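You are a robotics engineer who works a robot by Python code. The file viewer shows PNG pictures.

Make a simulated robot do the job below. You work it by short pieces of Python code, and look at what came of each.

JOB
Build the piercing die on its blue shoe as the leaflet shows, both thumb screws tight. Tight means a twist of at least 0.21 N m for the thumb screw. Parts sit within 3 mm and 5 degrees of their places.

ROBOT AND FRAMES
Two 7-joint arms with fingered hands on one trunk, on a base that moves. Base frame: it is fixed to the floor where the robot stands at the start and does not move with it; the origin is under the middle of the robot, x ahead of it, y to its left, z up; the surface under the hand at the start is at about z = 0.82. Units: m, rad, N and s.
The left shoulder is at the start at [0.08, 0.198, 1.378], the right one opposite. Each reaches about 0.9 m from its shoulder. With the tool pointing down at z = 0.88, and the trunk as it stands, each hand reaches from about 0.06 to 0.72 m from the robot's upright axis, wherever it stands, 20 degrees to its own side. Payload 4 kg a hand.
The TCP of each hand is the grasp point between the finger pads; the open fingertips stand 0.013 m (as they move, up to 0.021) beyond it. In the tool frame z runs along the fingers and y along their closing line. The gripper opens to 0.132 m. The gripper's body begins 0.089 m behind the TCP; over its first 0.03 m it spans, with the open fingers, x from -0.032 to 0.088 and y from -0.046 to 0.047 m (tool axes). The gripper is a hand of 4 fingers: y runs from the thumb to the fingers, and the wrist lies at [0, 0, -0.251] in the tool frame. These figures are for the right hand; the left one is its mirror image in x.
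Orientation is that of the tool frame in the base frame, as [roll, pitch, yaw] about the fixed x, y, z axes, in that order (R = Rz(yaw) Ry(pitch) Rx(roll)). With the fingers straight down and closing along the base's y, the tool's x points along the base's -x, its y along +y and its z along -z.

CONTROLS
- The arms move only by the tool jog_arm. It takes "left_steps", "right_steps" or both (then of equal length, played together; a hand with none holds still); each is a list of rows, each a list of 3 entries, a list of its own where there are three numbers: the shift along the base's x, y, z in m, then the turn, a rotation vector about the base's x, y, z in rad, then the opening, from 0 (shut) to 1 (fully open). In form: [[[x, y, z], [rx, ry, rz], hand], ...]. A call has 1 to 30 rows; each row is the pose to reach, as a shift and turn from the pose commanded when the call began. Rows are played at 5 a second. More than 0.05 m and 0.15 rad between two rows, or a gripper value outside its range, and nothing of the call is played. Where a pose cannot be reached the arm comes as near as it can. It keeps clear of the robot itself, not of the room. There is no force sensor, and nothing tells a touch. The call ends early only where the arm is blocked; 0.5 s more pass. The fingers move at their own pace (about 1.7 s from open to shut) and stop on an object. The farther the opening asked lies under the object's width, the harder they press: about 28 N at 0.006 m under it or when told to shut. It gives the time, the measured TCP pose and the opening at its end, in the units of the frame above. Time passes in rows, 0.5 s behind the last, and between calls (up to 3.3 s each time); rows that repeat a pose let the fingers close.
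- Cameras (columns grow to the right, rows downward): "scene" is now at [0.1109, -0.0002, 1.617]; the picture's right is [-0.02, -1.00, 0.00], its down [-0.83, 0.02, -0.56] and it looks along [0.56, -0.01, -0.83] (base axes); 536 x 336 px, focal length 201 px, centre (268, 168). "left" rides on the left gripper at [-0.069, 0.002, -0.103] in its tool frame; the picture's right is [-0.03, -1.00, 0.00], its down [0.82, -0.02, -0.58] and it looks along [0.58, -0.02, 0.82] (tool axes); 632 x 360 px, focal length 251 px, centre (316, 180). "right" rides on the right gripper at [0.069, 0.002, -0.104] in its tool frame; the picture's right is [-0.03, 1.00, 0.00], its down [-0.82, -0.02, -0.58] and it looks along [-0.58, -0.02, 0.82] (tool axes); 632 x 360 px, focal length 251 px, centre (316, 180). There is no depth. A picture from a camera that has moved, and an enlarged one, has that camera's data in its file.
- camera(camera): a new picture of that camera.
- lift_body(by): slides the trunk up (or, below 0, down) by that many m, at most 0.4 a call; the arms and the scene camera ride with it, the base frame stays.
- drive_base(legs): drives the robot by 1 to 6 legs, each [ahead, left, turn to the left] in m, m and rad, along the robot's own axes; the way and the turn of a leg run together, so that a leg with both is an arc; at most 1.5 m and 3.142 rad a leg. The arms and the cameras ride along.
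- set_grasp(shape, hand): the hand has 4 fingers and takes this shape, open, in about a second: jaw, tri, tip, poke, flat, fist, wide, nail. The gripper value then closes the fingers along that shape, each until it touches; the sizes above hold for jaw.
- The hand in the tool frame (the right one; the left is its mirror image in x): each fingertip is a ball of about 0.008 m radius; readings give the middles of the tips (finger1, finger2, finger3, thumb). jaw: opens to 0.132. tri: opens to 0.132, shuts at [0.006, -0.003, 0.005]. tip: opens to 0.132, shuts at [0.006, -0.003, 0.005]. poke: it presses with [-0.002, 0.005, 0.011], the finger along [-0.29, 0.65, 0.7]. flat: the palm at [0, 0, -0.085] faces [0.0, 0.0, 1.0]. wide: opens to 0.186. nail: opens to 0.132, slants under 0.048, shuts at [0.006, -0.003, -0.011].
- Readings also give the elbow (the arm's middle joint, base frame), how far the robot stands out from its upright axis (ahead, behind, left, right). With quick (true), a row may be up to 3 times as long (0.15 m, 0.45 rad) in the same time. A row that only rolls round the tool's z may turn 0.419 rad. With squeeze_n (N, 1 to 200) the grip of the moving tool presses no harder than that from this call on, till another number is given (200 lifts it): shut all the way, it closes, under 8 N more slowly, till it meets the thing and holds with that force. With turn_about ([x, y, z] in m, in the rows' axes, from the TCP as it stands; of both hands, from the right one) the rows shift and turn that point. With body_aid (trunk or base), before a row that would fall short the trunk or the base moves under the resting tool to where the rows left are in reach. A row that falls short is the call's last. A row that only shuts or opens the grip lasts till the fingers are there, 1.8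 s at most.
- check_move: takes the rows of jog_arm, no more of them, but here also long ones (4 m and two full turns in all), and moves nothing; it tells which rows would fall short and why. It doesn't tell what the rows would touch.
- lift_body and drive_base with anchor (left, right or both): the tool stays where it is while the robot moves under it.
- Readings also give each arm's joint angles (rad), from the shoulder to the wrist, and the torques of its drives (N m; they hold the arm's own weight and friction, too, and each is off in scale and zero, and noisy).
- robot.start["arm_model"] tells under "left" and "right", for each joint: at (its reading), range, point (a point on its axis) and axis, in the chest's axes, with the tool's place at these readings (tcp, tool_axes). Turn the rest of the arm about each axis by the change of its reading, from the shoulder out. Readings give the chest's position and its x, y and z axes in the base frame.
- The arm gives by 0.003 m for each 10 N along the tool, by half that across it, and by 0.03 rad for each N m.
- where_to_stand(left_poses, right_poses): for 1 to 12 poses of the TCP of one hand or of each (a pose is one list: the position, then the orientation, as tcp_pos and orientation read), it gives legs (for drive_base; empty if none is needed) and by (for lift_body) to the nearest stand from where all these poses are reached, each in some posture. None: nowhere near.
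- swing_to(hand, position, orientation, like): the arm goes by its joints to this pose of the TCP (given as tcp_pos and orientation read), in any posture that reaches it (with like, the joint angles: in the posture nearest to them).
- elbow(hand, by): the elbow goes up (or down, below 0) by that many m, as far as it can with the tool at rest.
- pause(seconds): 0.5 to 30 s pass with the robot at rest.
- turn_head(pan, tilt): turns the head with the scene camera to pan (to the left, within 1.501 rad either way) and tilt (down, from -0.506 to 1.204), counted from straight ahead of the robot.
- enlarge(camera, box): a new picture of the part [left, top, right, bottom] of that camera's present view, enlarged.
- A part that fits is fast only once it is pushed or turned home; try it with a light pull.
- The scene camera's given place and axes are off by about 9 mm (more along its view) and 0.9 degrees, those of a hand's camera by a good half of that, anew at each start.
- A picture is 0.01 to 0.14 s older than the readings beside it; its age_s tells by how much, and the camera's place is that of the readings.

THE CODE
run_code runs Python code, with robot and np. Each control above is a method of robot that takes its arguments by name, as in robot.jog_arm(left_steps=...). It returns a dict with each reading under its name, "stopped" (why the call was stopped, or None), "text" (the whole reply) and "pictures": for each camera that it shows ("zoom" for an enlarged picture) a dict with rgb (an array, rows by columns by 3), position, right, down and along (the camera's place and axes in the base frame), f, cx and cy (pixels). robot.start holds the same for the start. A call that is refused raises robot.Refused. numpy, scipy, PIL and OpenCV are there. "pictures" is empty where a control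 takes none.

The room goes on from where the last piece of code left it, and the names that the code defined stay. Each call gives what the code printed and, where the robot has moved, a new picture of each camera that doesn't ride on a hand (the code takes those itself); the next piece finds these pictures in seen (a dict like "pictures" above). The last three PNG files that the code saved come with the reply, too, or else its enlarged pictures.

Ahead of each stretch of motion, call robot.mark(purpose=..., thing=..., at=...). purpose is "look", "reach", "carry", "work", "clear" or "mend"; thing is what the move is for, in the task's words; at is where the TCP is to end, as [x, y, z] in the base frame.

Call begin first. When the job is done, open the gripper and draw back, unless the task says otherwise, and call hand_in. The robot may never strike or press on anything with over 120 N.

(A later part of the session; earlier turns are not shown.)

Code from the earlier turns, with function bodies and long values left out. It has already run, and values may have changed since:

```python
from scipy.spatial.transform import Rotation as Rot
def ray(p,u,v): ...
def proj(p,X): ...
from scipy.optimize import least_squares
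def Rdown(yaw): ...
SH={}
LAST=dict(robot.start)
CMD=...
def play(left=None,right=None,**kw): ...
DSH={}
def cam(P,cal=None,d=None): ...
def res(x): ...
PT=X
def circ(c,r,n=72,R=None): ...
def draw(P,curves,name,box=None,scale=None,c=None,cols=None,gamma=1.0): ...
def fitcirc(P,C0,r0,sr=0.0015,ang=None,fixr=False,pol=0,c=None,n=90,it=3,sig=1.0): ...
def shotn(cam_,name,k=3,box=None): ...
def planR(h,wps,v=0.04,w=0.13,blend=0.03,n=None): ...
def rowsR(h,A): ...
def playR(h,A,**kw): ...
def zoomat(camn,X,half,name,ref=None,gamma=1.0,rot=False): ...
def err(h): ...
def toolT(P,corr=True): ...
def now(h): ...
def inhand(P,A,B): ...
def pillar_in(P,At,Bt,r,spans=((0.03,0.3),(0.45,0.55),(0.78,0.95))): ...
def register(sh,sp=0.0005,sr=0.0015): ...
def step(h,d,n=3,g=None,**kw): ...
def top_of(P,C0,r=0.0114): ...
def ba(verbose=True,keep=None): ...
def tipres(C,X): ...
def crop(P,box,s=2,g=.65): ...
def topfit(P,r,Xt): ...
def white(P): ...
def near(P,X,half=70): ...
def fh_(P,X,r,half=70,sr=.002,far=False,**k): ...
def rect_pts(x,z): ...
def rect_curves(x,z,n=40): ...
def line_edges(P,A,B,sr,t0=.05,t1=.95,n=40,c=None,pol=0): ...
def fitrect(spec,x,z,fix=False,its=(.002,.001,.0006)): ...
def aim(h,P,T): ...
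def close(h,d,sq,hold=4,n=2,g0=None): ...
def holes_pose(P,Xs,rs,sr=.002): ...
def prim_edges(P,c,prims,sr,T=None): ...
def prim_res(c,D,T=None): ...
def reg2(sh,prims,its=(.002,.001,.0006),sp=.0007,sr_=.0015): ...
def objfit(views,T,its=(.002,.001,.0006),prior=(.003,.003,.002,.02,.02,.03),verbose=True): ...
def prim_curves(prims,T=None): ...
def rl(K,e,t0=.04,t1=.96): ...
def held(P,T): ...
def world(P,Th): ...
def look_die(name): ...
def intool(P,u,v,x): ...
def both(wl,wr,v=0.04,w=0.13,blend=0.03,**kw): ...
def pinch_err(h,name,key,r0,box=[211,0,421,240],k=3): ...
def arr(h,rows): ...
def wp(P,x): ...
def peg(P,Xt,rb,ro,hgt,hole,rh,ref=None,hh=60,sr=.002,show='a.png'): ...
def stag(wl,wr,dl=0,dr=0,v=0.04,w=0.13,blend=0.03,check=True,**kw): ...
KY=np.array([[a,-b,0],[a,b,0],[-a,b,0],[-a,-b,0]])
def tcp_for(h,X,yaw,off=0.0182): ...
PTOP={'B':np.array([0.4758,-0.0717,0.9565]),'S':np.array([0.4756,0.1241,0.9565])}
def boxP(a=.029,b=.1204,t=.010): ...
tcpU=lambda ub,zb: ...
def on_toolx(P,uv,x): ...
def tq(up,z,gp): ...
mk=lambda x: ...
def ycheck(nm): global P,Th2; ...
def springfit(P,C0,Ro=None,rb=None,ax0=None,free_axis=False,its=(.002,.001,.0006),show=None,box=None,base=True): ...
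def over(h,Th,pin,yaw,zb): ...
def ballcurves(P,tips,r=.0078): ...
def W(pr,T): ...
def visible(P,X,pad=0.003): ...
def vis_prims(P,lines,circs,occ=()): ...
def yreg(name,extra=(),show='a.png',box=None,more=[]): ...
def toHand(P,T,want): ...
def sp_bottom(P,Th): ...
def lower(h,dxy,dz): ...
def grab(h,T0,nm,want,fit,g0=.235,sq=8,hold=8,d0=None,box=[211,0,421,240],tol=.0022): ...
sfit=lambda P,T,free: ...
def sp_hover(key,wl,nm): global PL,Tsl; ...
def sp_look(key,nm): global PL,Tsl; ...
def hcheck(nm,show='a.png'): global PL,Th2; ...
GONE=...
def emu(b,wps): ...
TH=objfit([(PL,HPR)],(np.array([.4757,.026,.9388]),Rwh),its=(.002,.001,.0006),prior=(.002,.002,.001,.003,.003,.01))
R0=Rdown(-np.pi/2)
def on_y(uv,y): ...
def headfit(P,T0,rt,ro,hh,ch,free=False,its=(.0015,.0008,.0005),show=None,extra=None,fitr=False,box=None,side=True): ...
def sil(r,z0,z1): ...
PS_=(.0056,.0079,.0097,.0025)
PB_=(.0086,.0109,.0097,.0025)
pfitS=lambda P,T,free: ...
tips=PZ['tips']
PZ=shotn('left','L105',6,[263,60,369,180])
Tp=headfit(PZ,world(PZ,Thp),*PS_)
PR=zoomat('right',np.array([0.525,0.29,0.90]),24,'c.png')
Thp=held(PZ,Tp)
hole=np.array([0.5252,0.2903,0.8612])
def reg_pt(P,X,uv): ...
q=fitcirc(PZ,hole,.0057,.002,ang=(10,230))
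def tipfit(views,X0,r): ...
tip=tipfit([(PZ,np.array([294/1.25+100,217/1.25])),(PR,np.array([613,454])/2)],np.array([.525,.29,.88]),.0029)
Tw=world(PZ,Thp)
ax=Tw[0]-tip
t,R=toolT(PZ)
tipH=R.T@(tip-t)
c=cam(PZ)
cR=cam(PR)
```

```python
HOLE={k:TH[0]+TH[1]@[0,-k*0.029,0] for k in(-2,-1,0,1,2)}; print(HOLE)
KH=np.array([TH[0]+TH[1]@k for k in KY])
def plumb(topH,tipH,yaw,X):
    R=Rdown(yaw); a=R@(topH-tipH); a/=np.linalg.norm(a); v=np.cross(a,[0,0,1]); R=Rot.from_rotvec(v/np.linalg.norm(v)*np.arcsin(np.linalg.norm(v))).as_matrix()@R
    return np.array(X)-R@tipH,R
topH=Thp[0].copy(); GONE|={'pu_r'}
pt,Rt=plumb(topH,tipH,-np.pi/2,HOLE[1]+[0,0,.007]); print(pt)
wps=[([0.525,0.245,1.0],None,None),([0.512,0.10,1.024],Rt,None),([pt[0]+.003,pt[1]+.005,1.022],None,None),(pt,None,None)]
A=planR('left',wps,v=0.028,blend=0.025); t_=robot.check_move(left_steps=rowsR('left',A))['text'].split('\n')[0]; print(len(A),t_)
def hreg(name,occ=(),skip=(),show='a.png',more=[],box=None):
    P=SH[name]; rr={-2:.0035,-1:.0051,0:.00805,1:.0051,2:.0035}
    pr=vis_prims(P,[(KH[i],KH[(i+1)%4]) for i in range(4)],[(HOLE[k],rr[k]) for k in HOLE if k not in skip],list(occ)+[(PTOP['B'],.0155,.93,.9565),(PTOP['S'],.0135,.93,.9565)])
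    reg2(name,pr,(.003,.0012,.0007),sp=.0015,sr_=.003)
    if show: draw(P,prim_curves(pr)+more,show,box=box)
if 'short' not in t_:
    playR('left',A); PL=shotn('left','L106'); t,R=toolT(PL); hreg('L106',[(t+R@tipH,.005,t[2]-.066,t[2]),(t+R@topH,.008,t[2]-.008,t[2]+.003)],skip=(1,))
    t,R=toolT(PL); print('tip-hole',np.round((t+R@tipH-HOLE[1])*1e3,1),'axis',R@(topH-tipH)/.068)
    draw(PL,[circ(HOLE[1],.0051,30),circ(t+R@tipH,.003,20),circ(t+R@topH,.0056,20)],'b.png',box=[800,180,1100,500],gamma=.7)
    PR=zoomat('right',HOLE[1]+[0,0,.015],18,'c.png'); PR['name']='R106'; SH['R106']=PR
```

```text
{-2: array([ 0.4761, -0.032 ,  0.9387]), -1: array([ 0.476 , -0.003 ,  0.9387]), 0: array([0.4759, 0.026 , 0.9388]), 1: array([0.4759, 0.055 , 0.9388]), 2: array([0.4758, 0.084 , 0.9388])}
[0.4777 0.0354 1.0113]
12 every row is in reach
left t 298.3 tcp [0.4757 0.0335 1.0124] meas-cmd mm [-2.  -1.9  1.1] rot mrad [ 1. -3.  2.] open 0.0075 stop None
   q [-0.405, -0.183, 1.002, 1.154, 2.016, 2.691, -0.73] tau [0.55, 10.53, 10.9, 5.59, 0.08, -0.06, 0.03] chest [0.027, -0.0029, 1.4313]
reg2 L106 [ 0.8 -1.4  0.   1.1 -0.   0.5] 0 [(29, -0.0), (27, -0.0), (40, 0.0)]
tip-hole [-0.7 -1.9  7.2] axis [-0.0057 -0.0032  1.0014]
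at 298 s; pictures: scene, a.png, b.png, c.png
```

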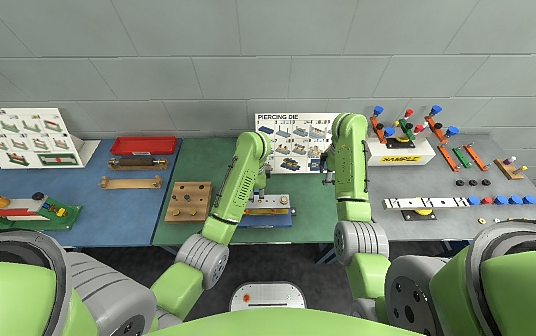

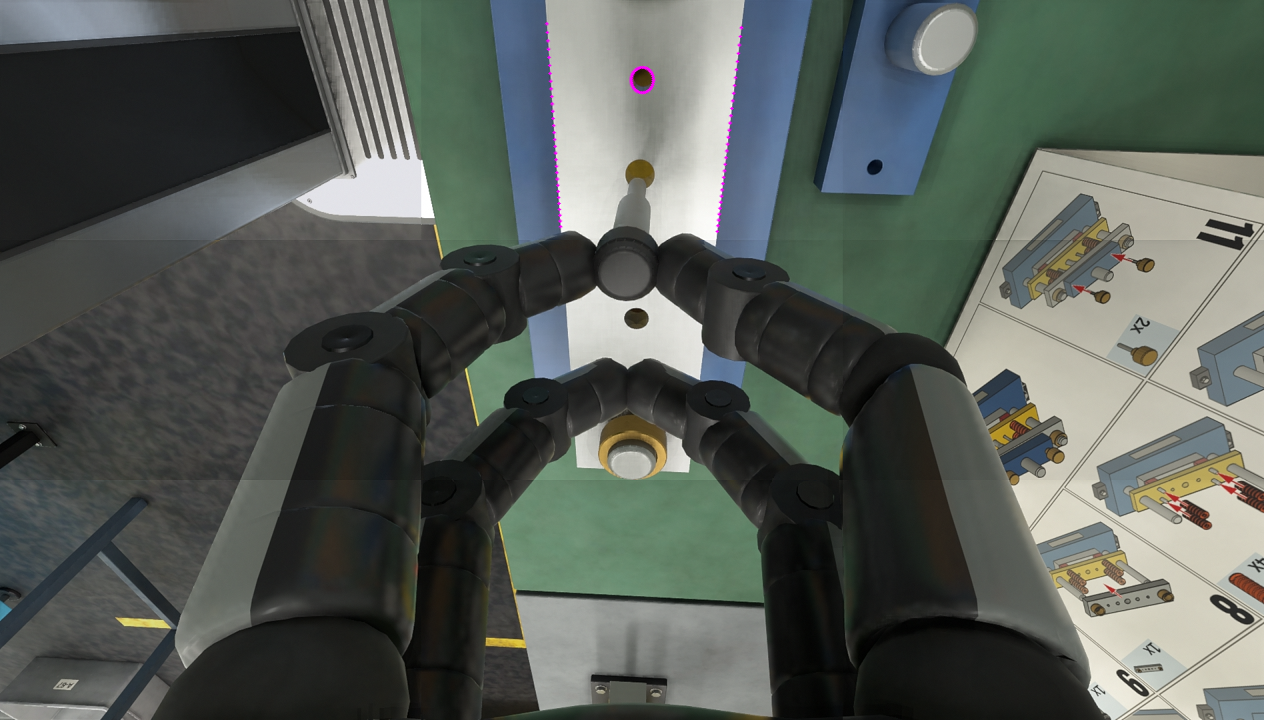

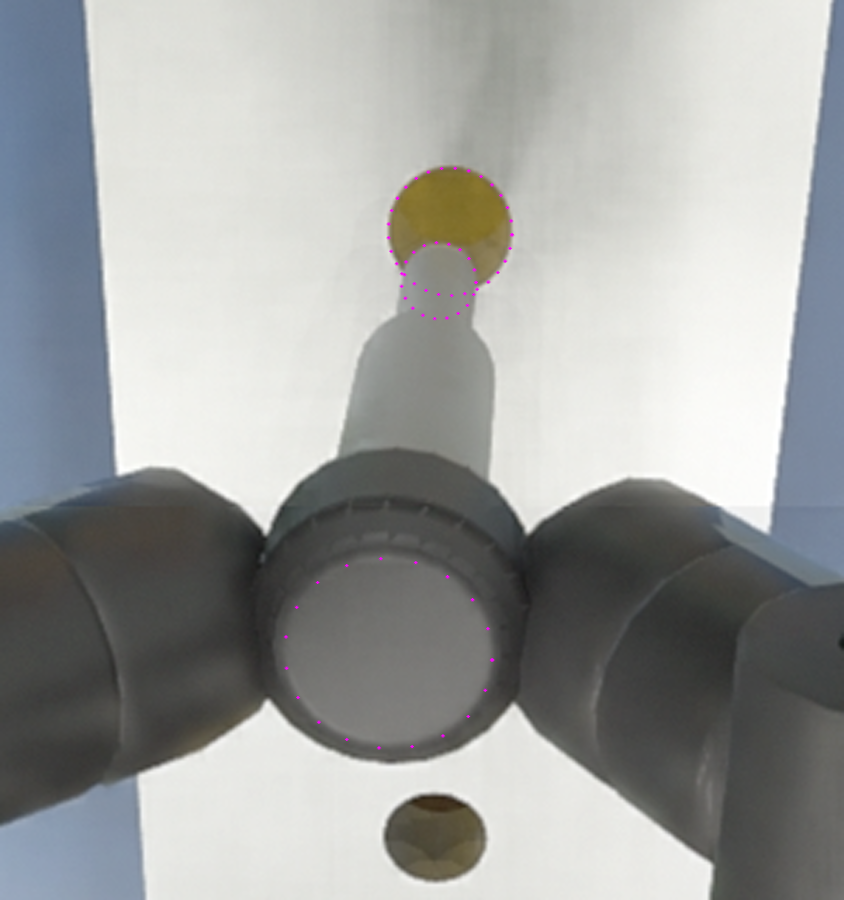

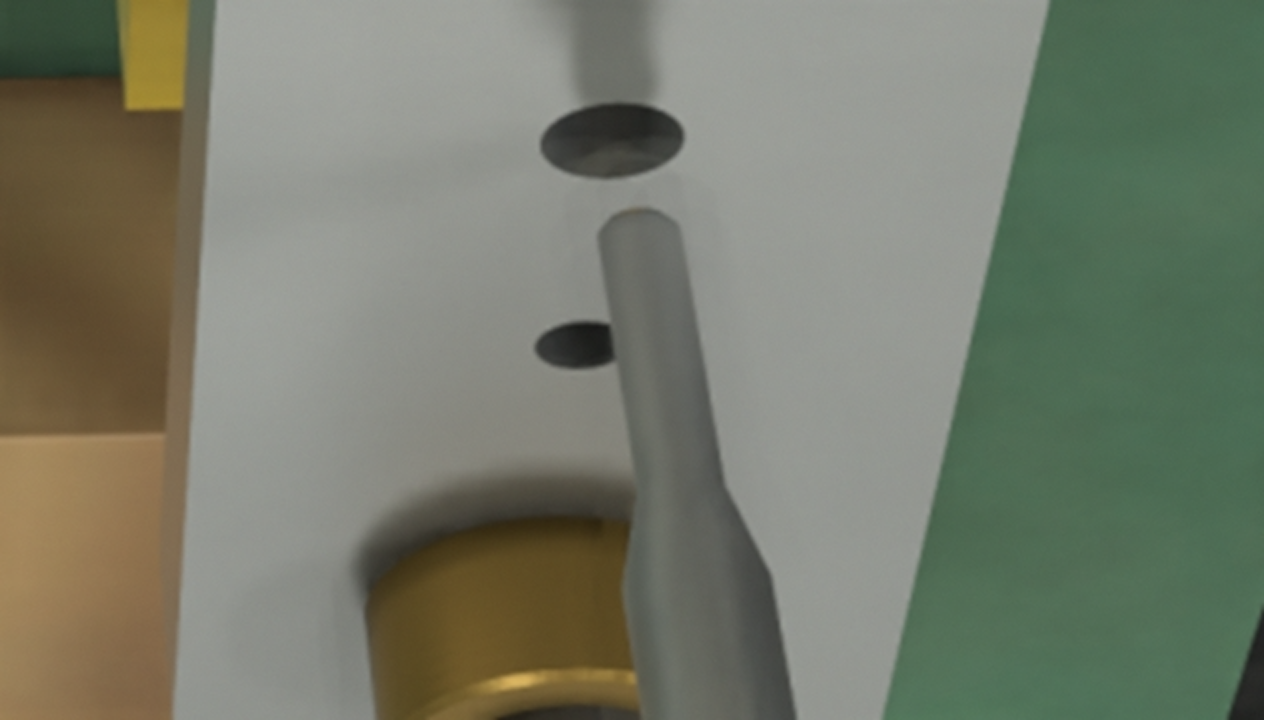

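```python
def plook(nm,k,rt=.0056,rp=.003,rh=.0051,skip=None,occ=[]):
    global PL
    PL=shotn('left',nm); t,R=toolT(PL); hreg(nm,[(t+R@tipH,rh,t[2]-.066,t[2]),(t+R@topH,rt+.003,t[2]-.008,t[2]+.003)]+occ,skip=(k,) if skip is None else skip,show=None)
    t,R=toolT(PL); tp=t+R@tipH; top=t+R@topH; a=(top-tp)/np.linalg.norm(top-tp); X=tp+a*(HOLE[k][2]-tp[2])/a[2]
    print('axis at hole level',np.round((X-HOLE[k])[:2]*1e3,1),'tip z',round(tp[2],4),'top z',round(top[2],4),'axis',np.round(a,3))
    draw(PL,[circ(HOLE[k],rh,30),circ(tp,rp,20),circ(top,rt,20)],'b.png',box=[780,150,1120,520],gamma=.7); return X-HOLE[k]
play(left=arr('left',[([.0004,.001,-.002],None),([.0005,.0015,-.005],None),([.0005,.0015,-.010],None),([.0005,.0015,-.016],None),([.0005,.0015,-.020],None)]))
e=plook('L107',1); PR=zoomat('right',HOLE[1]+[0,0,.015],18,'c.png')
```

```text
left t 299.6 tcp [0.477  0.0357 0.9913] meas-cmd mm [-1.2 -1.2 -0. ] rot mrad [ 3. -3. -0.] open 0.0075 stop None
   q [-0.4, -0.18, 0.949, 1.157, 2.112, 2.576, -0.641] tau [0.36, 9.69, 11.17, 6.09, 0.07, -0.08, 0.06] chest [0.0287, -0.0026, 1.4333]
reg2 L107 [ 0.9 -0.6  0.8  0.6  0.4  0.5] 0 [(30, 0.0), (30, -0.0), (40, -0.1)]
axis at hole level [-0.3  0.9] tip z 0.9265 top z 0.9946 axis [-0.004 -0.003  1.   ]
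at 300 s; pictures: scene, b.png, c.png
```

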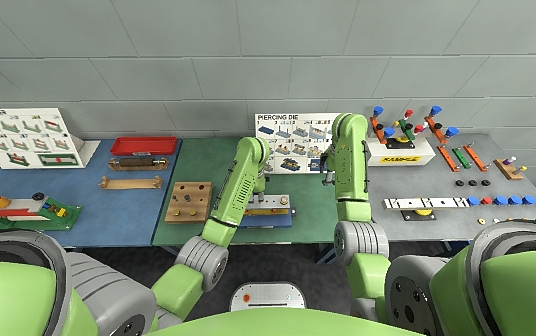

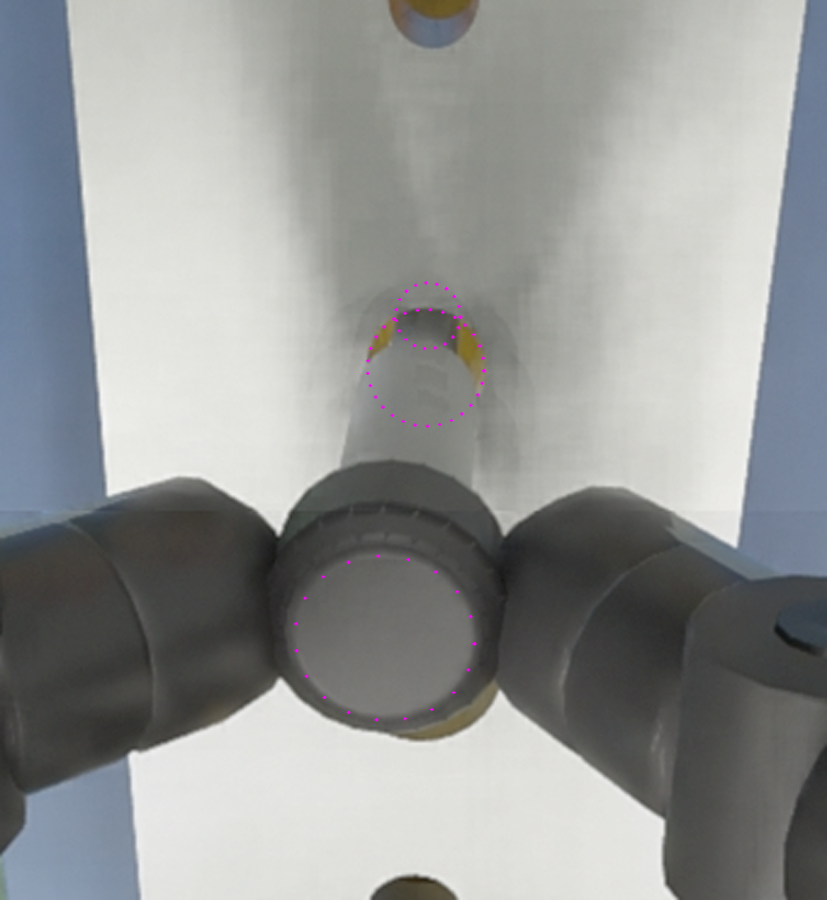

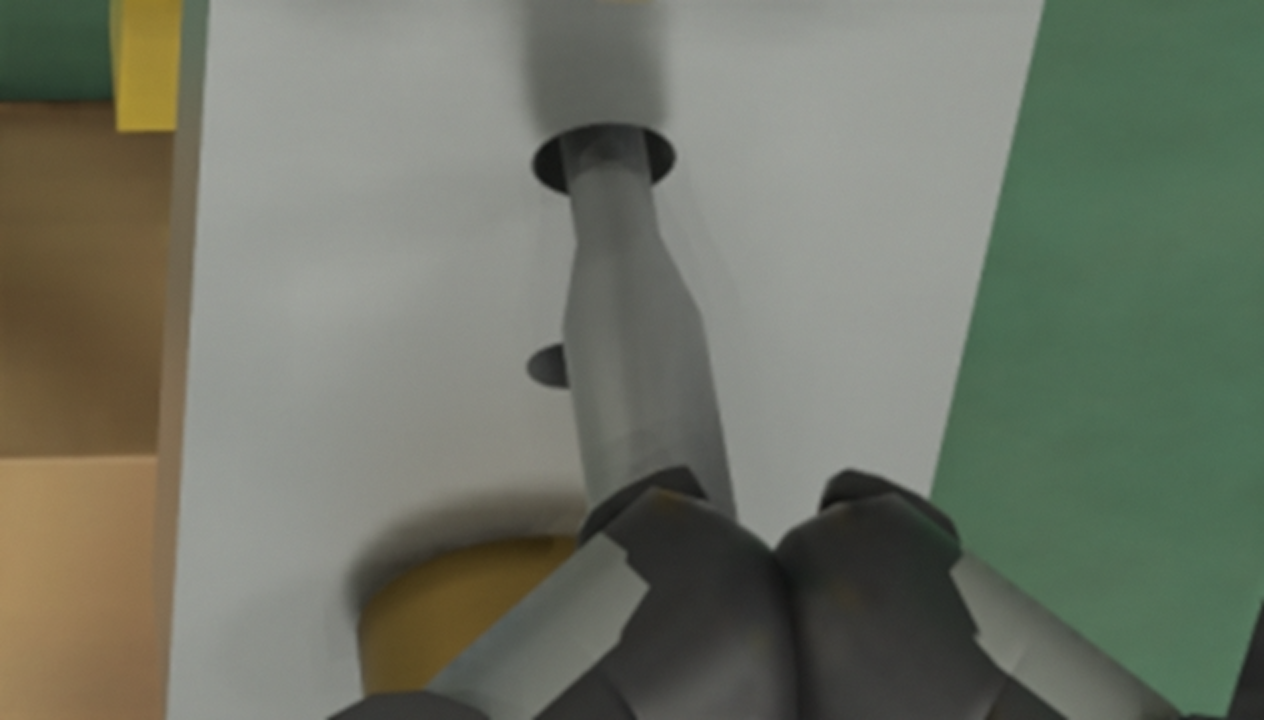

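```python
play(left=arr('left',[([.0001,-.0005,-z],None) for z in(.003,.008,.013,.019,.025,.031,.0355,.038)]))
e=plook('L108',1); Tp=headfit(PL,world(PL,Thp),*PS_); S=zoomat('scene',np.array([0.4756,0.04,0.91]),20,'c.png')
```

```text
left t 301.6 tcp [0.4772 0.0356 0.9527] meas-cmd mm [-1.1 -0.8 -0.6] rot mrad [ 3. -3.  2.] open 0.0078 stop None
   q [-0.4, -0.131, 0.789, 1.194, 2.231, 2.421, -0.52] tau [0.35, 9.45, 10.51, 6.01, 0.04, -0.2, 0.05] chest [0.0284, -0.0027, 1.4333]
reg2 L108 [ 2.6 -0.1 -0.8  1.   0.6  0. ] 0 [(28, 0.0), (30, -0.0), (28, 0.3), (40, -0.3)]
axis at hole level [0.4 0.2] tip z 0.888 top z 0.9561 axis [-0.004 -0.002  1.   ]
L108 top [0.4767 0.0558 0.9571] rt 5.60 ro 7.90 axis [ 0.04  -0.005  0.999] in hand [-20.2   1.5  -3.4] [(28, -0.0, 0.7), (38, -0.3, 0.2), (39, -0.3, 0.3), (37, 1.6, 0.9)]
at 302 s; pictures: scene, b.png, c.png
```

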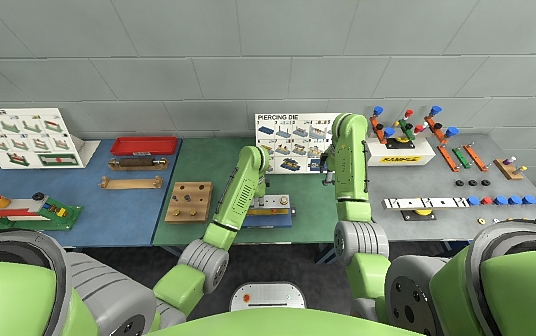

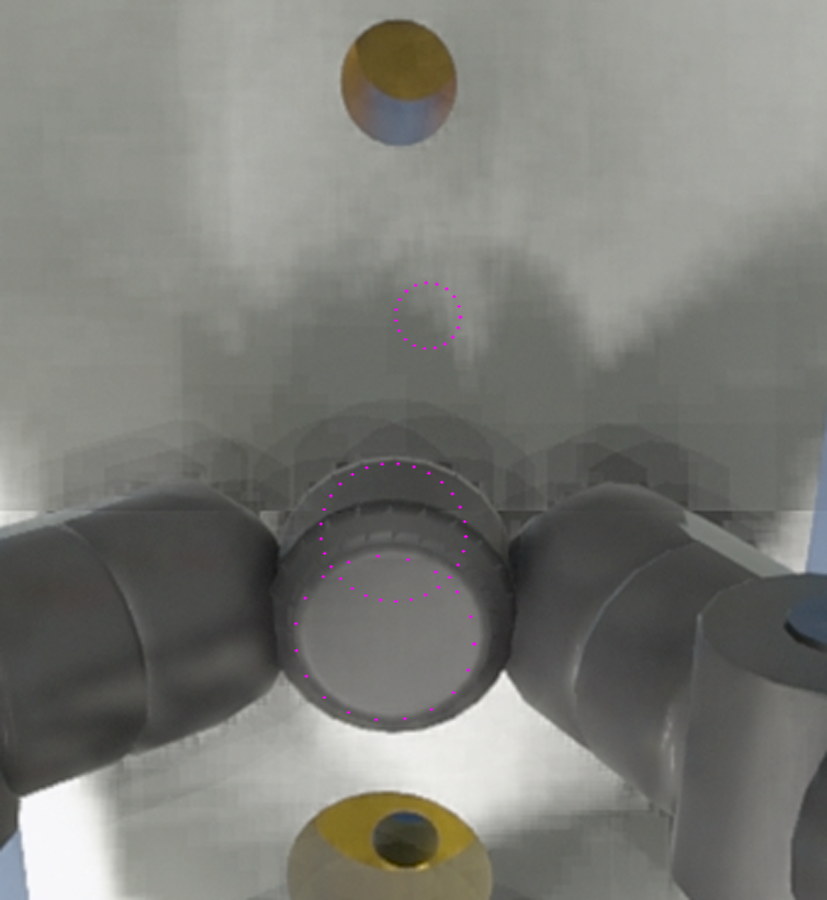

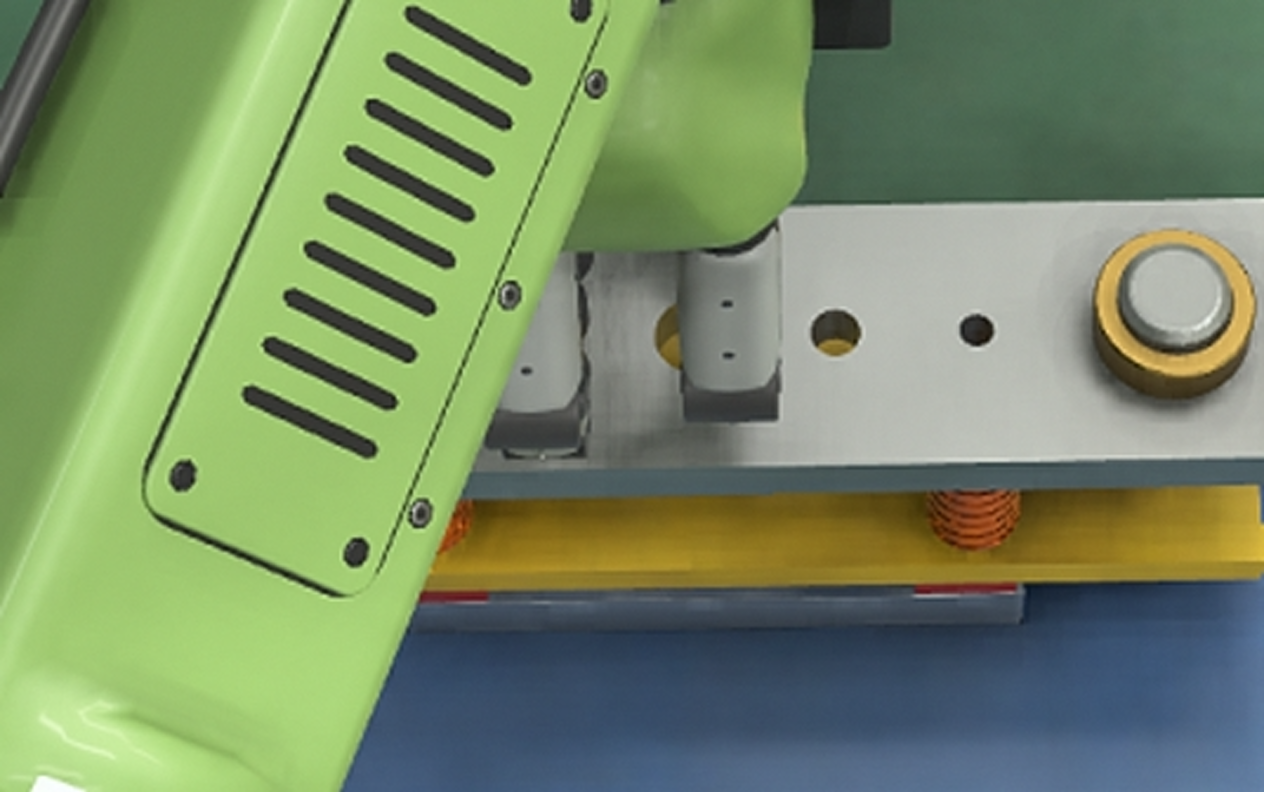

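```python
robot.mark(purpose='clear',thing='small punch',at=[0.477,0.036,0.985])
play(left=arr('left',[([0,0,0.0005],.2),([0,0,0.001],.2)]))
PL=shotn('left','L109'); hreg('L109',[(HOLE[1],.009,.938,.958)],skip=(1,),show=None)
Tq=headfit(PL,(HOLE[1]+[0,0,.0097],np.eye(3)),*PS_,show='b.png',box=[780,150,1120,520],its=(.002,.001,.0006))
```

```text
left t 303.0 tcp [0.4776 0.0355 0.9546] meas-cmd mm [-0.7 -0.9  0.3] rot mrad [ 3. -3.  2.] open 0.0264 stop None
   q [-0.4, -0.133, 0.794, 1.192, 2.227, 2.426, -0.524] tau [0.13, 9.72, 10.53, 5.73, 0.03, 0.03, 0.03] chest [0.0286, -0.0027, 1.4333]
reg2 L109 [ 0.9  0.6 -0.8  0.1 -0.6  0.2] 0 [(30, -0.0), (30, -0.1), (27, -0.3), (29, -0.1), (36, 0.3), (40, 0.2), (36, -0.0), (39, -0.2)]
L109 top [0.4759 0.0554 0.9501] rt 5.60 ro 7.90 axis [0. 0. 1.] in hand [-20.2   2.    4.8] [(34, -0.3, 0.8), (40, -0.2, 0.2), (39, -0.1, 0.1), (33, 0.6, 0.3)]
at 303 s; pictures: scene, b.png
```

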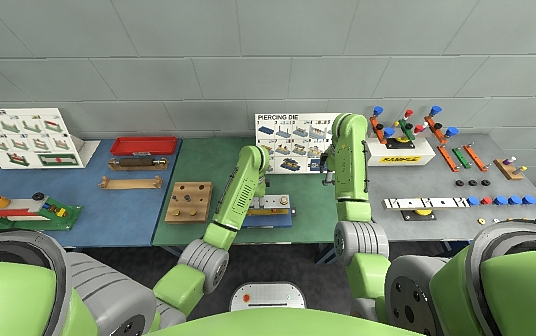

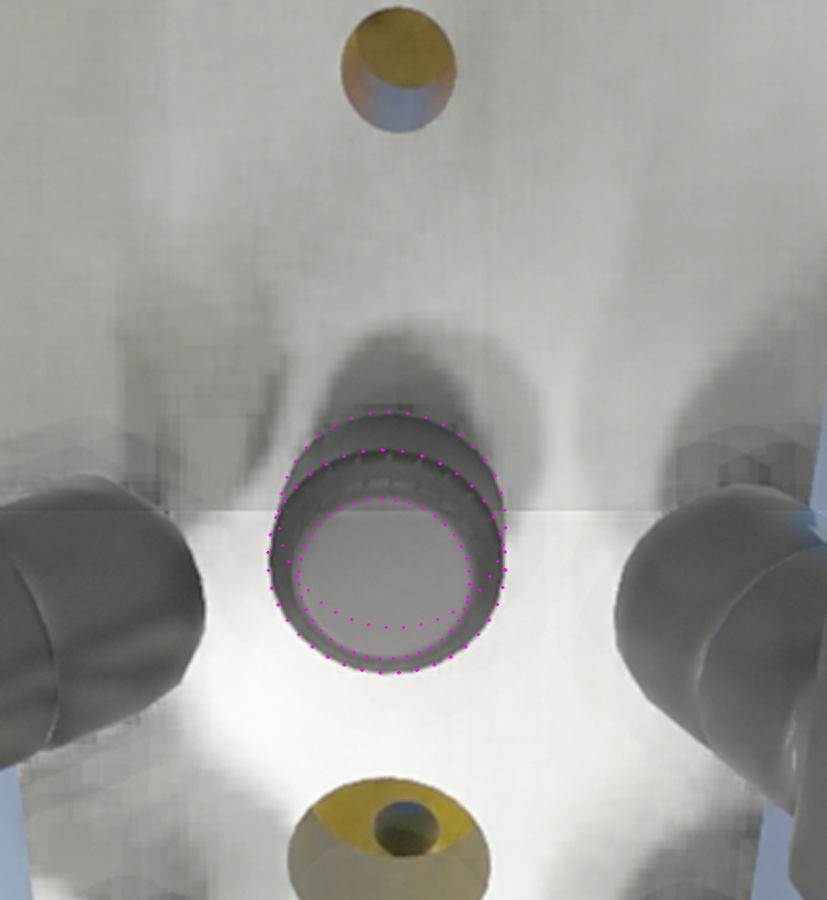

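```python
def to_stand(key,g,nm,zh=0.912):
    global PL
    c=CMD['left']; hp=tcp_for('left',PT[key],-np.pi/2); hp[2]=zh
    wps=[(c['p']+[0,0,.034],None,None),([0.505,0.16,0.988],R0,g),([hp[0],hp[1],0.955],None,None),(hp,None,None)]
    A=planR('left',wps,v=0.04,blend=0.025); t_=robot.check_move(left_steps=rowsR('left',A))['text'].split('\n')[0]; print(len(A),t_)
    if 'short' in t_: return False
    robot.mark(purpose='reach',thing=nm,at=[float(x) for x in hp]); playR('left',A); return True
PT['pu_b'][2]=PT['pu_l'][2]=0.8947
if to_stand('pu_b',.27,'big punch'):
    PL=shotn('left','L110',6,[263,60,369,180]); 
    q=fitcirc(PL,PT['pu_b'],.0086,.002); print(q['C'],q['r'],q['inl'])
    q2=fitcirc(PL,q['C']-[0,0,.0025],.0109,.001,ang=[(40,140),(170,370)]); print(q2['C'],q2['r'],q2['inl'])
    Tp=headfit(PL,(q['C'],np.eye(3)),*PB_,show='b.png',box=[100,100,540,720])
```

```text
11 every row is in reach
left t 306.2 tcp [0.5236 0.3271 0.9134] meas-cmd mm [-1.3  0.4  1.4] rot mrad [ 1. -2.  4.] open 0.0353 stop None
   q [0.304, -0.028, 0.703, 1.04, 2.414, 2.121, -1.031] tau [-0.1, 10.83, 10.66, 6.03, 0.03, -0.13, 0.07] chest [0.0298, -0.0011, 1.4327]
[0.5242 0.345  0.8947] 0.009204897341867154 0.2777777777777778
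[0.5238 0.3456 0.8922] 0.010967002759319456 0.8181818181818182
L110 top [0.5238 0.3457 0.8951] rt 8.60 ro 10.90 axis [0. 0. 1.] in hand [-20.3  -0.8  17.2] [(37, 0.4, 0.4), (37, -0.6, 0.3), (38, -0.2, 0.4), (37, 0.7, 0.6)]
at 306 s; pictures: scene, b.png
```

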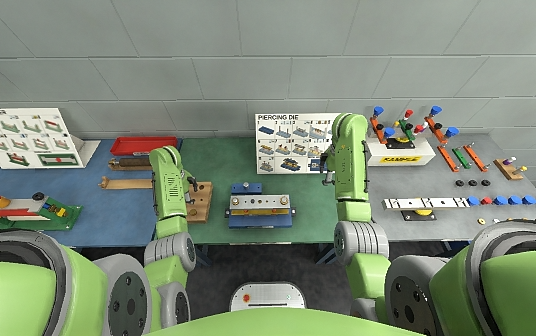

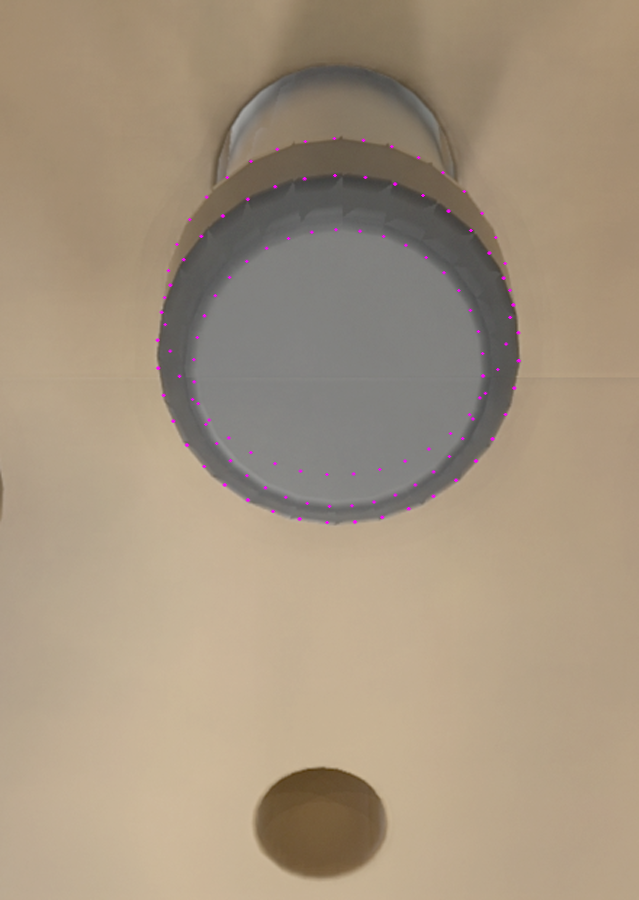

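```python
PS_=(.00565,.00797,.0098,.0025); PB_=(.00865,.01097,.0098,.0025)
pfitB=lambda P,T,free: headfit(P,T,*PB_,free=False,show='b.png',its=(.0025,.0012,.0006))
Tp=headfit(PL,Tp,*PB_); d=toHand(PL,Tp,[-.0186,0,-.002]); print(d)
PL,Tp,Thp=grab('left',Tp,'L111',[-.0186,0,-.002],pfitB,g0=.235,sq=10,d0=d)
```

```text
L110 top [0.5238 0.3454 0.8943] rt 8.65 ro 10.97 axis [-0.  0.  1.] in hand [-20.   -0.8  18.1] [(37, 0.4, 0.5), (39, -0.6, 0.3), (38, -0.1, 0.4), (39, 0.9, 0.8)]
[ 0.0008  0.0014 -0.02  ]
left t 307.5 tcp [0.5234 0.3269 0.8931] meas-cmd mm [-2.2 -1.1  1.1] rot mrad [1. 1. 2.] open 0.0353 stop None
   q [0.307, -0.002, 0.646, 1.021, 2.457, 2.042, -0.991] tau [0.23, 11.68, 10.5, 5.73, 0.09, -0.12, 0.07] chest [0.0296, -0.0012, 1.4327]
L111a top [0.5242 0.3465 0.8941] rt 8.65 ro 10.97 axis [-0.  0.  1.] in hand [-18.5  -0.7  -2.3] [(30, -0.0, 0.7), (38, -0.4, 0.3), (39, -0.1, 0.2), (36, 0.6, 0.3)]
rest [ 0.7 -0.1  0.3]
left t 310.4 tcp [0.5239 0.3265 0.8936] meas-cmd mm [-2.3 -1.4  1.3] rot mrad [ 1. -2.  2.] open 0.0107 stop None
   q [0.305, -0.002, 0.646, 1.021, 2.457, 2.044, -0.991] tau [0.34, 11.0, 10.73, 6.13, -0.01, -0.09, 0.05] chest [0.0299, -0.0011, 1.4327]
   tips [[-0.0178, 0.0177, 0.0052], [0.0173, 0.0062, 0.0038], [0.0186, -0.0065, 0.0039], [-0.018, -0.0167, 0.0048]]
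L111b top [0.5228 0.3474 0.8948] rt 8.65 ro 10.97 axis [-0.  0.  1.] in hand [-19.8   1.2  -2.5] [(33, 0.1, 0.8), (39, -0.5, 0.3), (37, -0.3, 0.5), (30, 1.0, 0.4)]
at 310 s; pictures: scene, b.png
```

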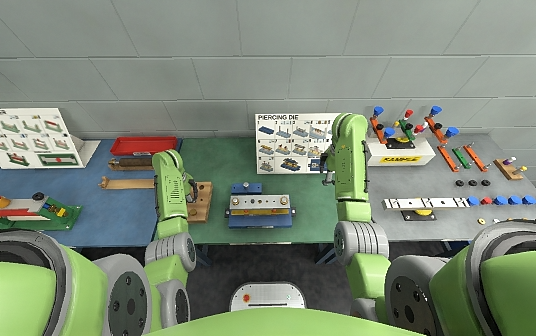

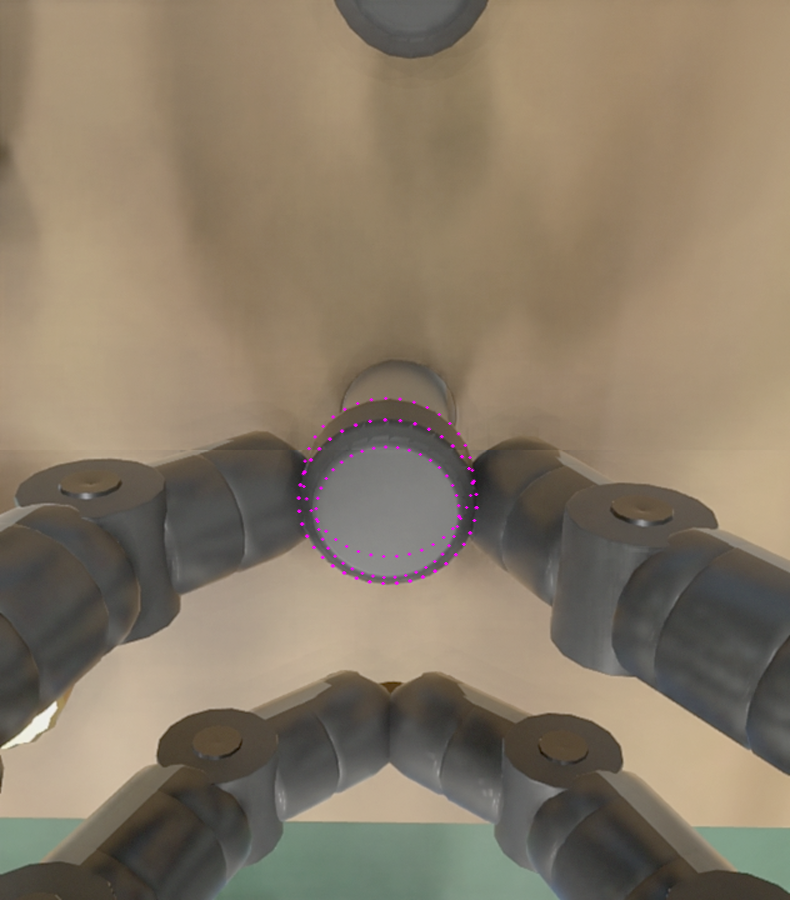

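```python
robot.mark(purpose='carry',thing='big punch',at=[0.4759,0.008,0.96])
play(left=arr('left',[([.0005,-.0003,.003],None),([.0008,-.0005,.010],None),([.0008,-.0005,.019],None),([.0008,-.0005,.026],None),([.0008,-.0005,.029],None)]))
PZ=shotn('left','L112',6,[263,60,369,180]); Tp=headfit(PZ,world(PZ,Thp),*PB_,show='a.png',box=[100,100,540,720]); print(LAST['left_fingertips'])
PR=zoomat('right',np.array([0.525,0.345,0.885]),20,'c.png')
```

```text
left t 311.7 tcp [0.5268 0.3268 0.9222] meas-cmd mm [-0.2 -0.6  0.9] rot mrad [ 1. -2.  2.] open 0.0113 stop None
   q [0.304, -0.028, 0.724, 1.04, 2.395, 2.152, -1.051] tau [0.55, 11.94, 11.13, 5.97, -0.02, -0.02, -0.02] chest [0.0299, -0.0011, 1.4327]
L112 top [0.5245 0.3454 0.9241] rt 8.65 ro 10.97 axis [ 0.    -0.001  1.   ] in hand [-19.8   1.3  -2.8] [(28, 0.5, 1.3), (32, -1.2, 1.2), (39, -0.2, 0.5), (38, 0.7, 0.6)]
[[-0.0182, 0.0171, 0.0048], [0.0173, 0.0062, 0.0038], [0.0182, -0.0043, 0.004], [-0.0181, -0.0147, 0.005]]
at 312 s; pictures: scene, a.png, c.png
```

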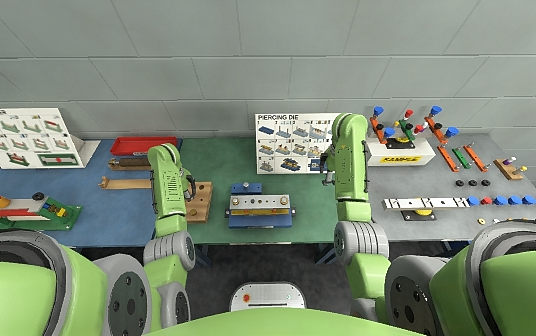

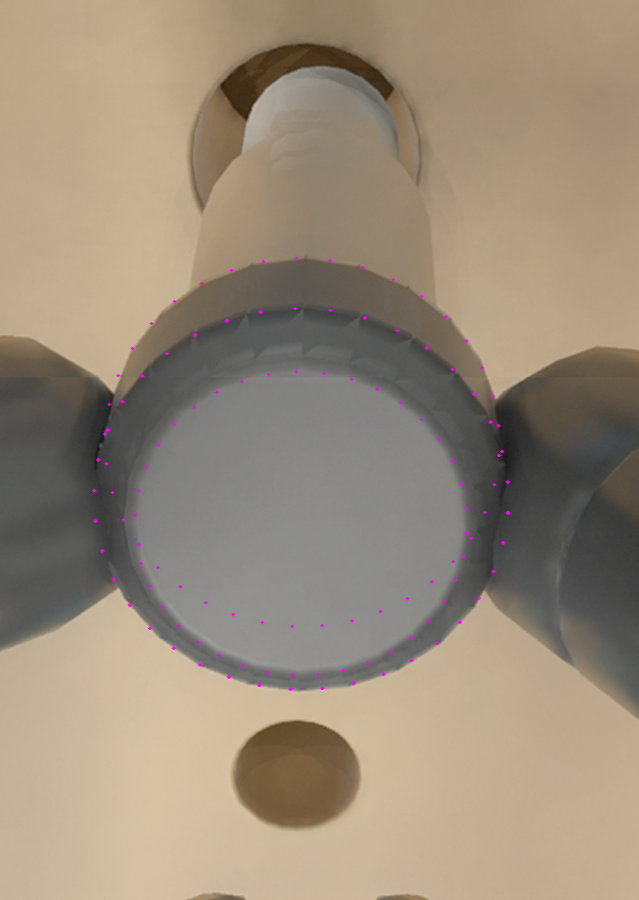

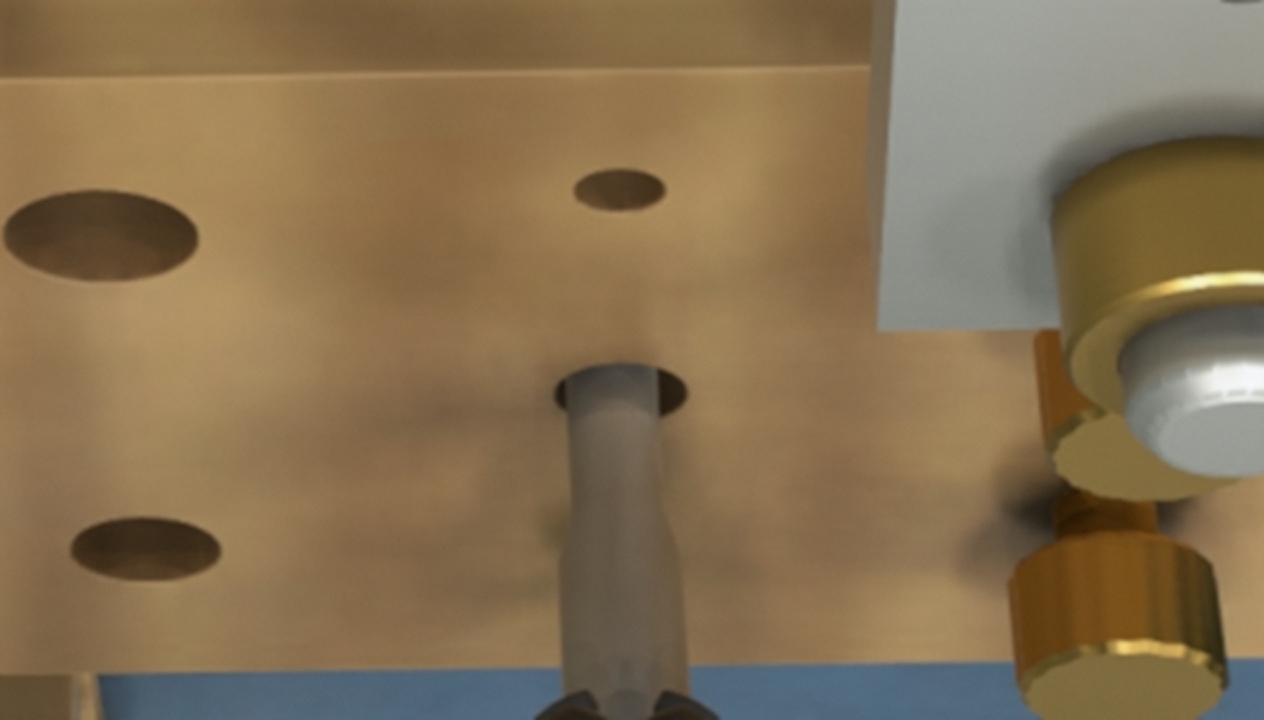

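```python
Thp=held(PZ,Tp); topH=Thp[0].copy(); GONE|={'pu_b'}
def tip_from(P,uv,r,L=0.068):
    c=cam(P); t,R=toolT(P); top=t+R@topH
    def f(X):
        v=c['position']-X; v[2]=0; v/=np.linalg.norm(v); return np.r_[proj(c,X+r*v)-uv,(np.linalg.norm(X-top)-L)*1e4]
    X=least_squares(f,top-[0,0,L],x_scale=1e-3).x; return R.T@(X-t)
tipH=tip_from(PZ,np.array([322,67])/1.452+100,.0059); print(tipH,topH)
def to_hole(k,nm,**kw):
    pt,Rt=plumb(topH,tipH,-np.pi/2,HOLE[k]+[0,0,.007]); c=CMD['left']; print(pt)
    wps=[(c['p']+[0,0,max(0.012,0.955-c['p'][2])],None,None),([0.525,0.245,1.005],None,None),([0.514,0.09,1.03],Rt,None),([pt[0]+.004,pt[1]+.004,1.027],None,None),(pt+[.001,.001,0],None,None)]
    A=planR('left',wps,v=0.028,blend=0.02); t_=robot.check_move(left_steps=rowsR('left',A))['text'].split('\n')[0]; print(len(A),t_)
    if 'short' in t_: return None
    playR('left',A); return plook(nm,k,**kw)
kwB=dict(rt=.00865,rp=.0059,rh=.00805,skip=(0,1),occ=[(HOLE[1],.008,.938,.949)])
e=to_hole(0,'L113',**kwB); PR=zoomat('right',HOLE[0]+[0,0,.015],20,'c.png')
```

```text
[-0.0195  0.0002  0.0652] [-0.0198  0.0013 -0.0028]
[0.4772 0.0062 1.0109]
16 every row is in reach
left t 315.4 tcp [0.4776 0.0062 1.0124] meas-cmd mm [-0.6 -1.   1.5] rot mrad [-2. -2.  2.] open 0.0114 stop None
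   q [-0.473, -0.148, 0.979, 1.134, 2.072, 2.609, -0.597] tau [0.42, 10.3, 11.84, 5.95, 0.03, 0.07, -0.01] chest [0.0288, -0.0035, 1.4332]
reg2 L113 [ 0.3  0.6 -0.9  0.4  0.4 -0.2] 0 [(30, 0.0), (29, -0.0)]
axis at hole level [ 1.9 -2.3] tip z 0.9469 top z 1.0149 axis [-0.001  0.001  1.   ]
at 315 s; pictures: scene, b.png, c.png
```

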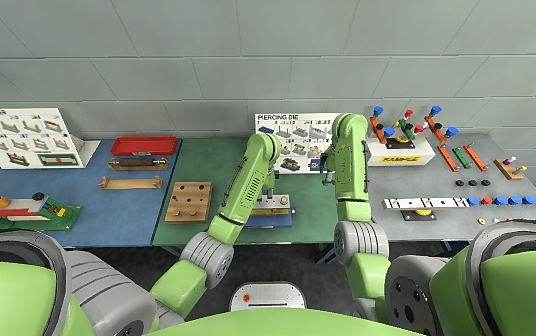

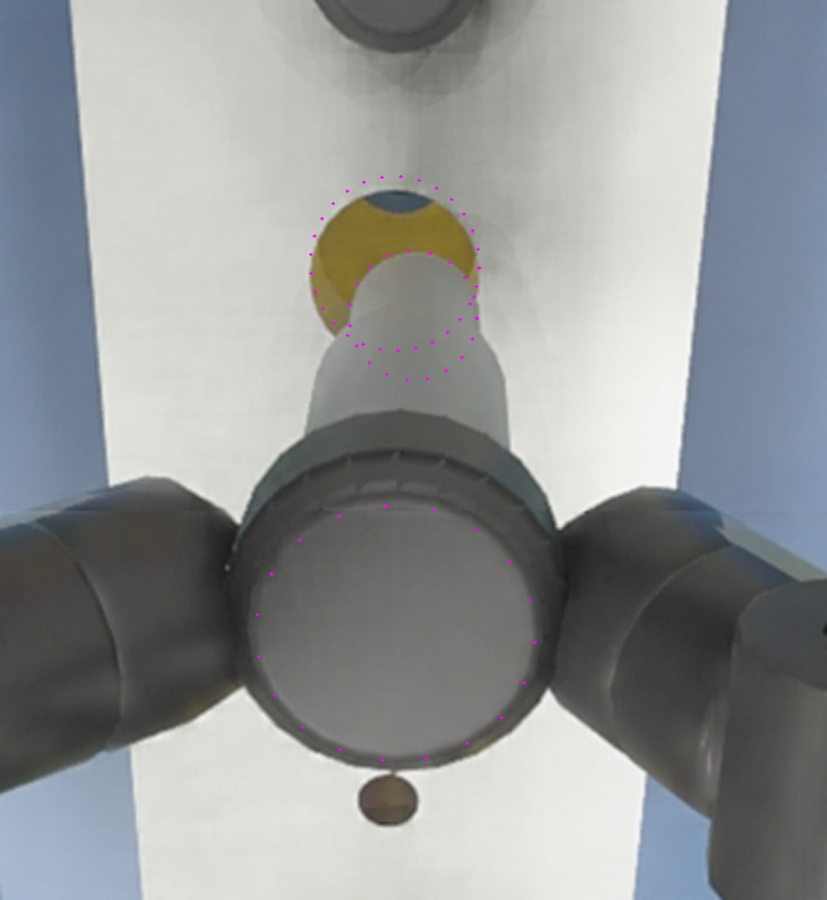

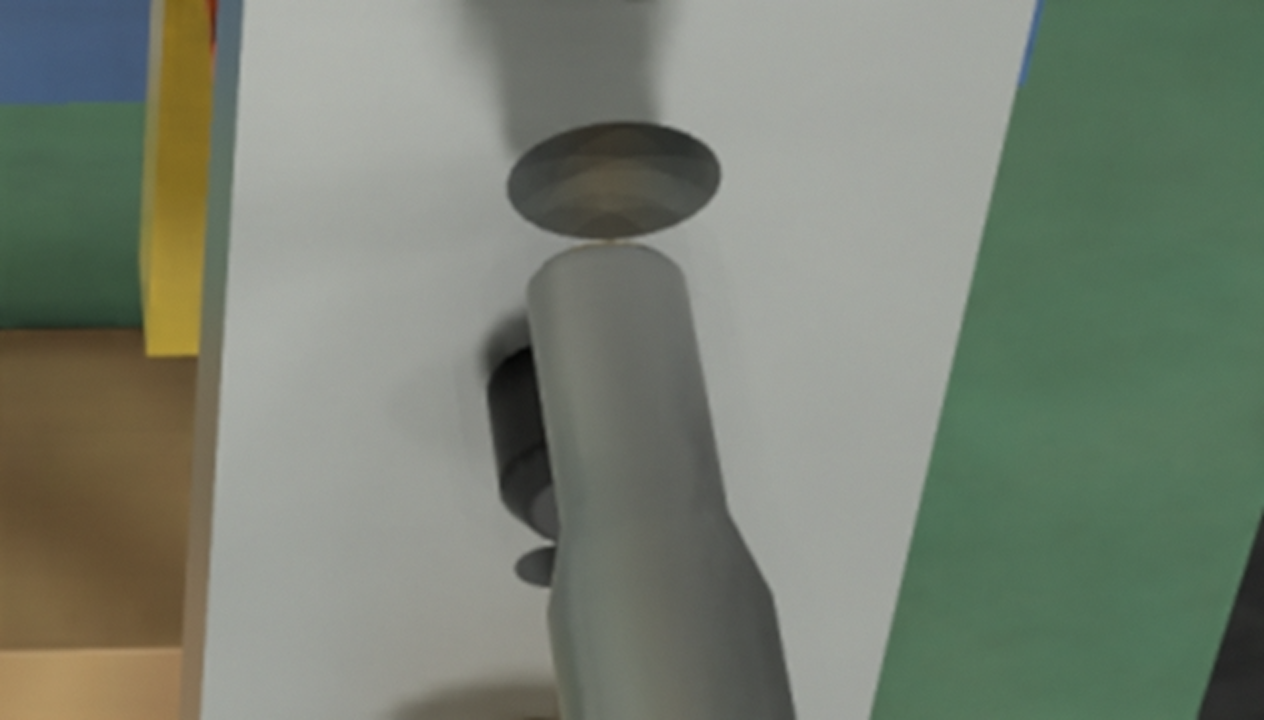

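```python
def hreg(name,occ=(),skip=(),show='a.png',more=[],box=None,add=[]):
    P=SH[name]; rr={-2:.0035,-1:.0051,0:.00805,1:.0051,2:.0035}
    pr=vis_prims(P,[(KH[i],KH[(i+1)%4]) for i in range(4)],[(HOLE[k],rr[k]) for k in HOLE if k not in skip],list(occ)+[(PTOP['B'],.0155,.93,.9565),(PTOP['S'],.0135,.93,.9565)])+add
    reg2(name,pr,(.003,.0012,.0007),sp=.0015,sr_=.003)
    if show: draw(P,prim_curves(pr)+more,show,box=box)
def plook(nm,k,rt=.0056,rp=.003,rh=.0051,skip=None,occ=[],new=True,add=None):
    global PL
    PL=shotn('left',nm) if new else SH[nm]; t,R=toolT(PL)
    if add is None: add=[('c',HOLE[k],rh,(25,155))]
    hreg(nm,[(t+R@tipH,rh,t[2]-.066,t[2]),(t+R@topH,rt+.003,t[2]-.008,t[2]+.003)]+occ,skip=(k,) if skip is None else skip,show=None,add=add)
    t,R=toolT(PL); tp=t+R@tipH; top=t+R@topH; a=(top-tp)/np.linalg.norm(top-tp); X=tp+a*(HOLE[k][2]-tp[2])/a[2]
    print('axis at hole level',np.round((X-HOLE[k])[:2]*1e3,1),'tip z',round(tp[2],4),'top z',round(top[2],4),'axis',np.round(a,3))
    draw(PL,[circ(HOLE[k],rh,30),circ(tp,rp,20),circ(top,rt,20)],'b.png',box=[780,150,1120,520],gamma=.7); return X-HOLE[k]
e=plook('L113',0,new=False,**kwB)
dx,dy=-e[0]*.75,-e[1]*.55
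play(left=arr('left',[([dx*.7,dy*.7,-.002],None),([dx,dy,-.005],None),([dx,dy,-.010],None),([dx,dy,-.016],None),([dx,dy,-.020],None)]))
e=plook('L114',0,**kwB); PR=zoomat('right',HOLE[0]+[0,0,.015],20,'c.png')
```

```text
reg2 L113 [ 0.3 -0.3 -1.5  1.2  0.7 -0.3] 0 [(27, 0.0), (28, -0.0), (30, 0.0), (39, 0.0)]
axis at hole level [ 1.9 -1.1] tip z 0.947 top z 1.015 axis [-0.002  0.     1.   ]
left t 316.9 tcp [0.4768 0.0075 0.9923] meas-cmd mm [ 0.1 -0.3  1.4] rot mrad [-2. -2.  2.] open 0.0114 stop None
   q [-0.471, -0.138, 0.895, 1.176, 2.133, 2.534, -0.538] tau [-0.28, 10.8, 10.84, 6.11, 0.1, -0.13, 0.07] chest [0.0288, -0.0036, 1.4332]
reg2 L114 [ 0.3  0.8 -1.   0.3  0.8 -0.6] 0 [(29, 0.0), (30, -0.0), (39, -0.0)]
axis at hole level [-0.1  0.5] tip z 0.9263 top z 0.9943 axis [-0.001  0.001  1.   ]
at 317 s; pictures: scene, b.png, c.png
```

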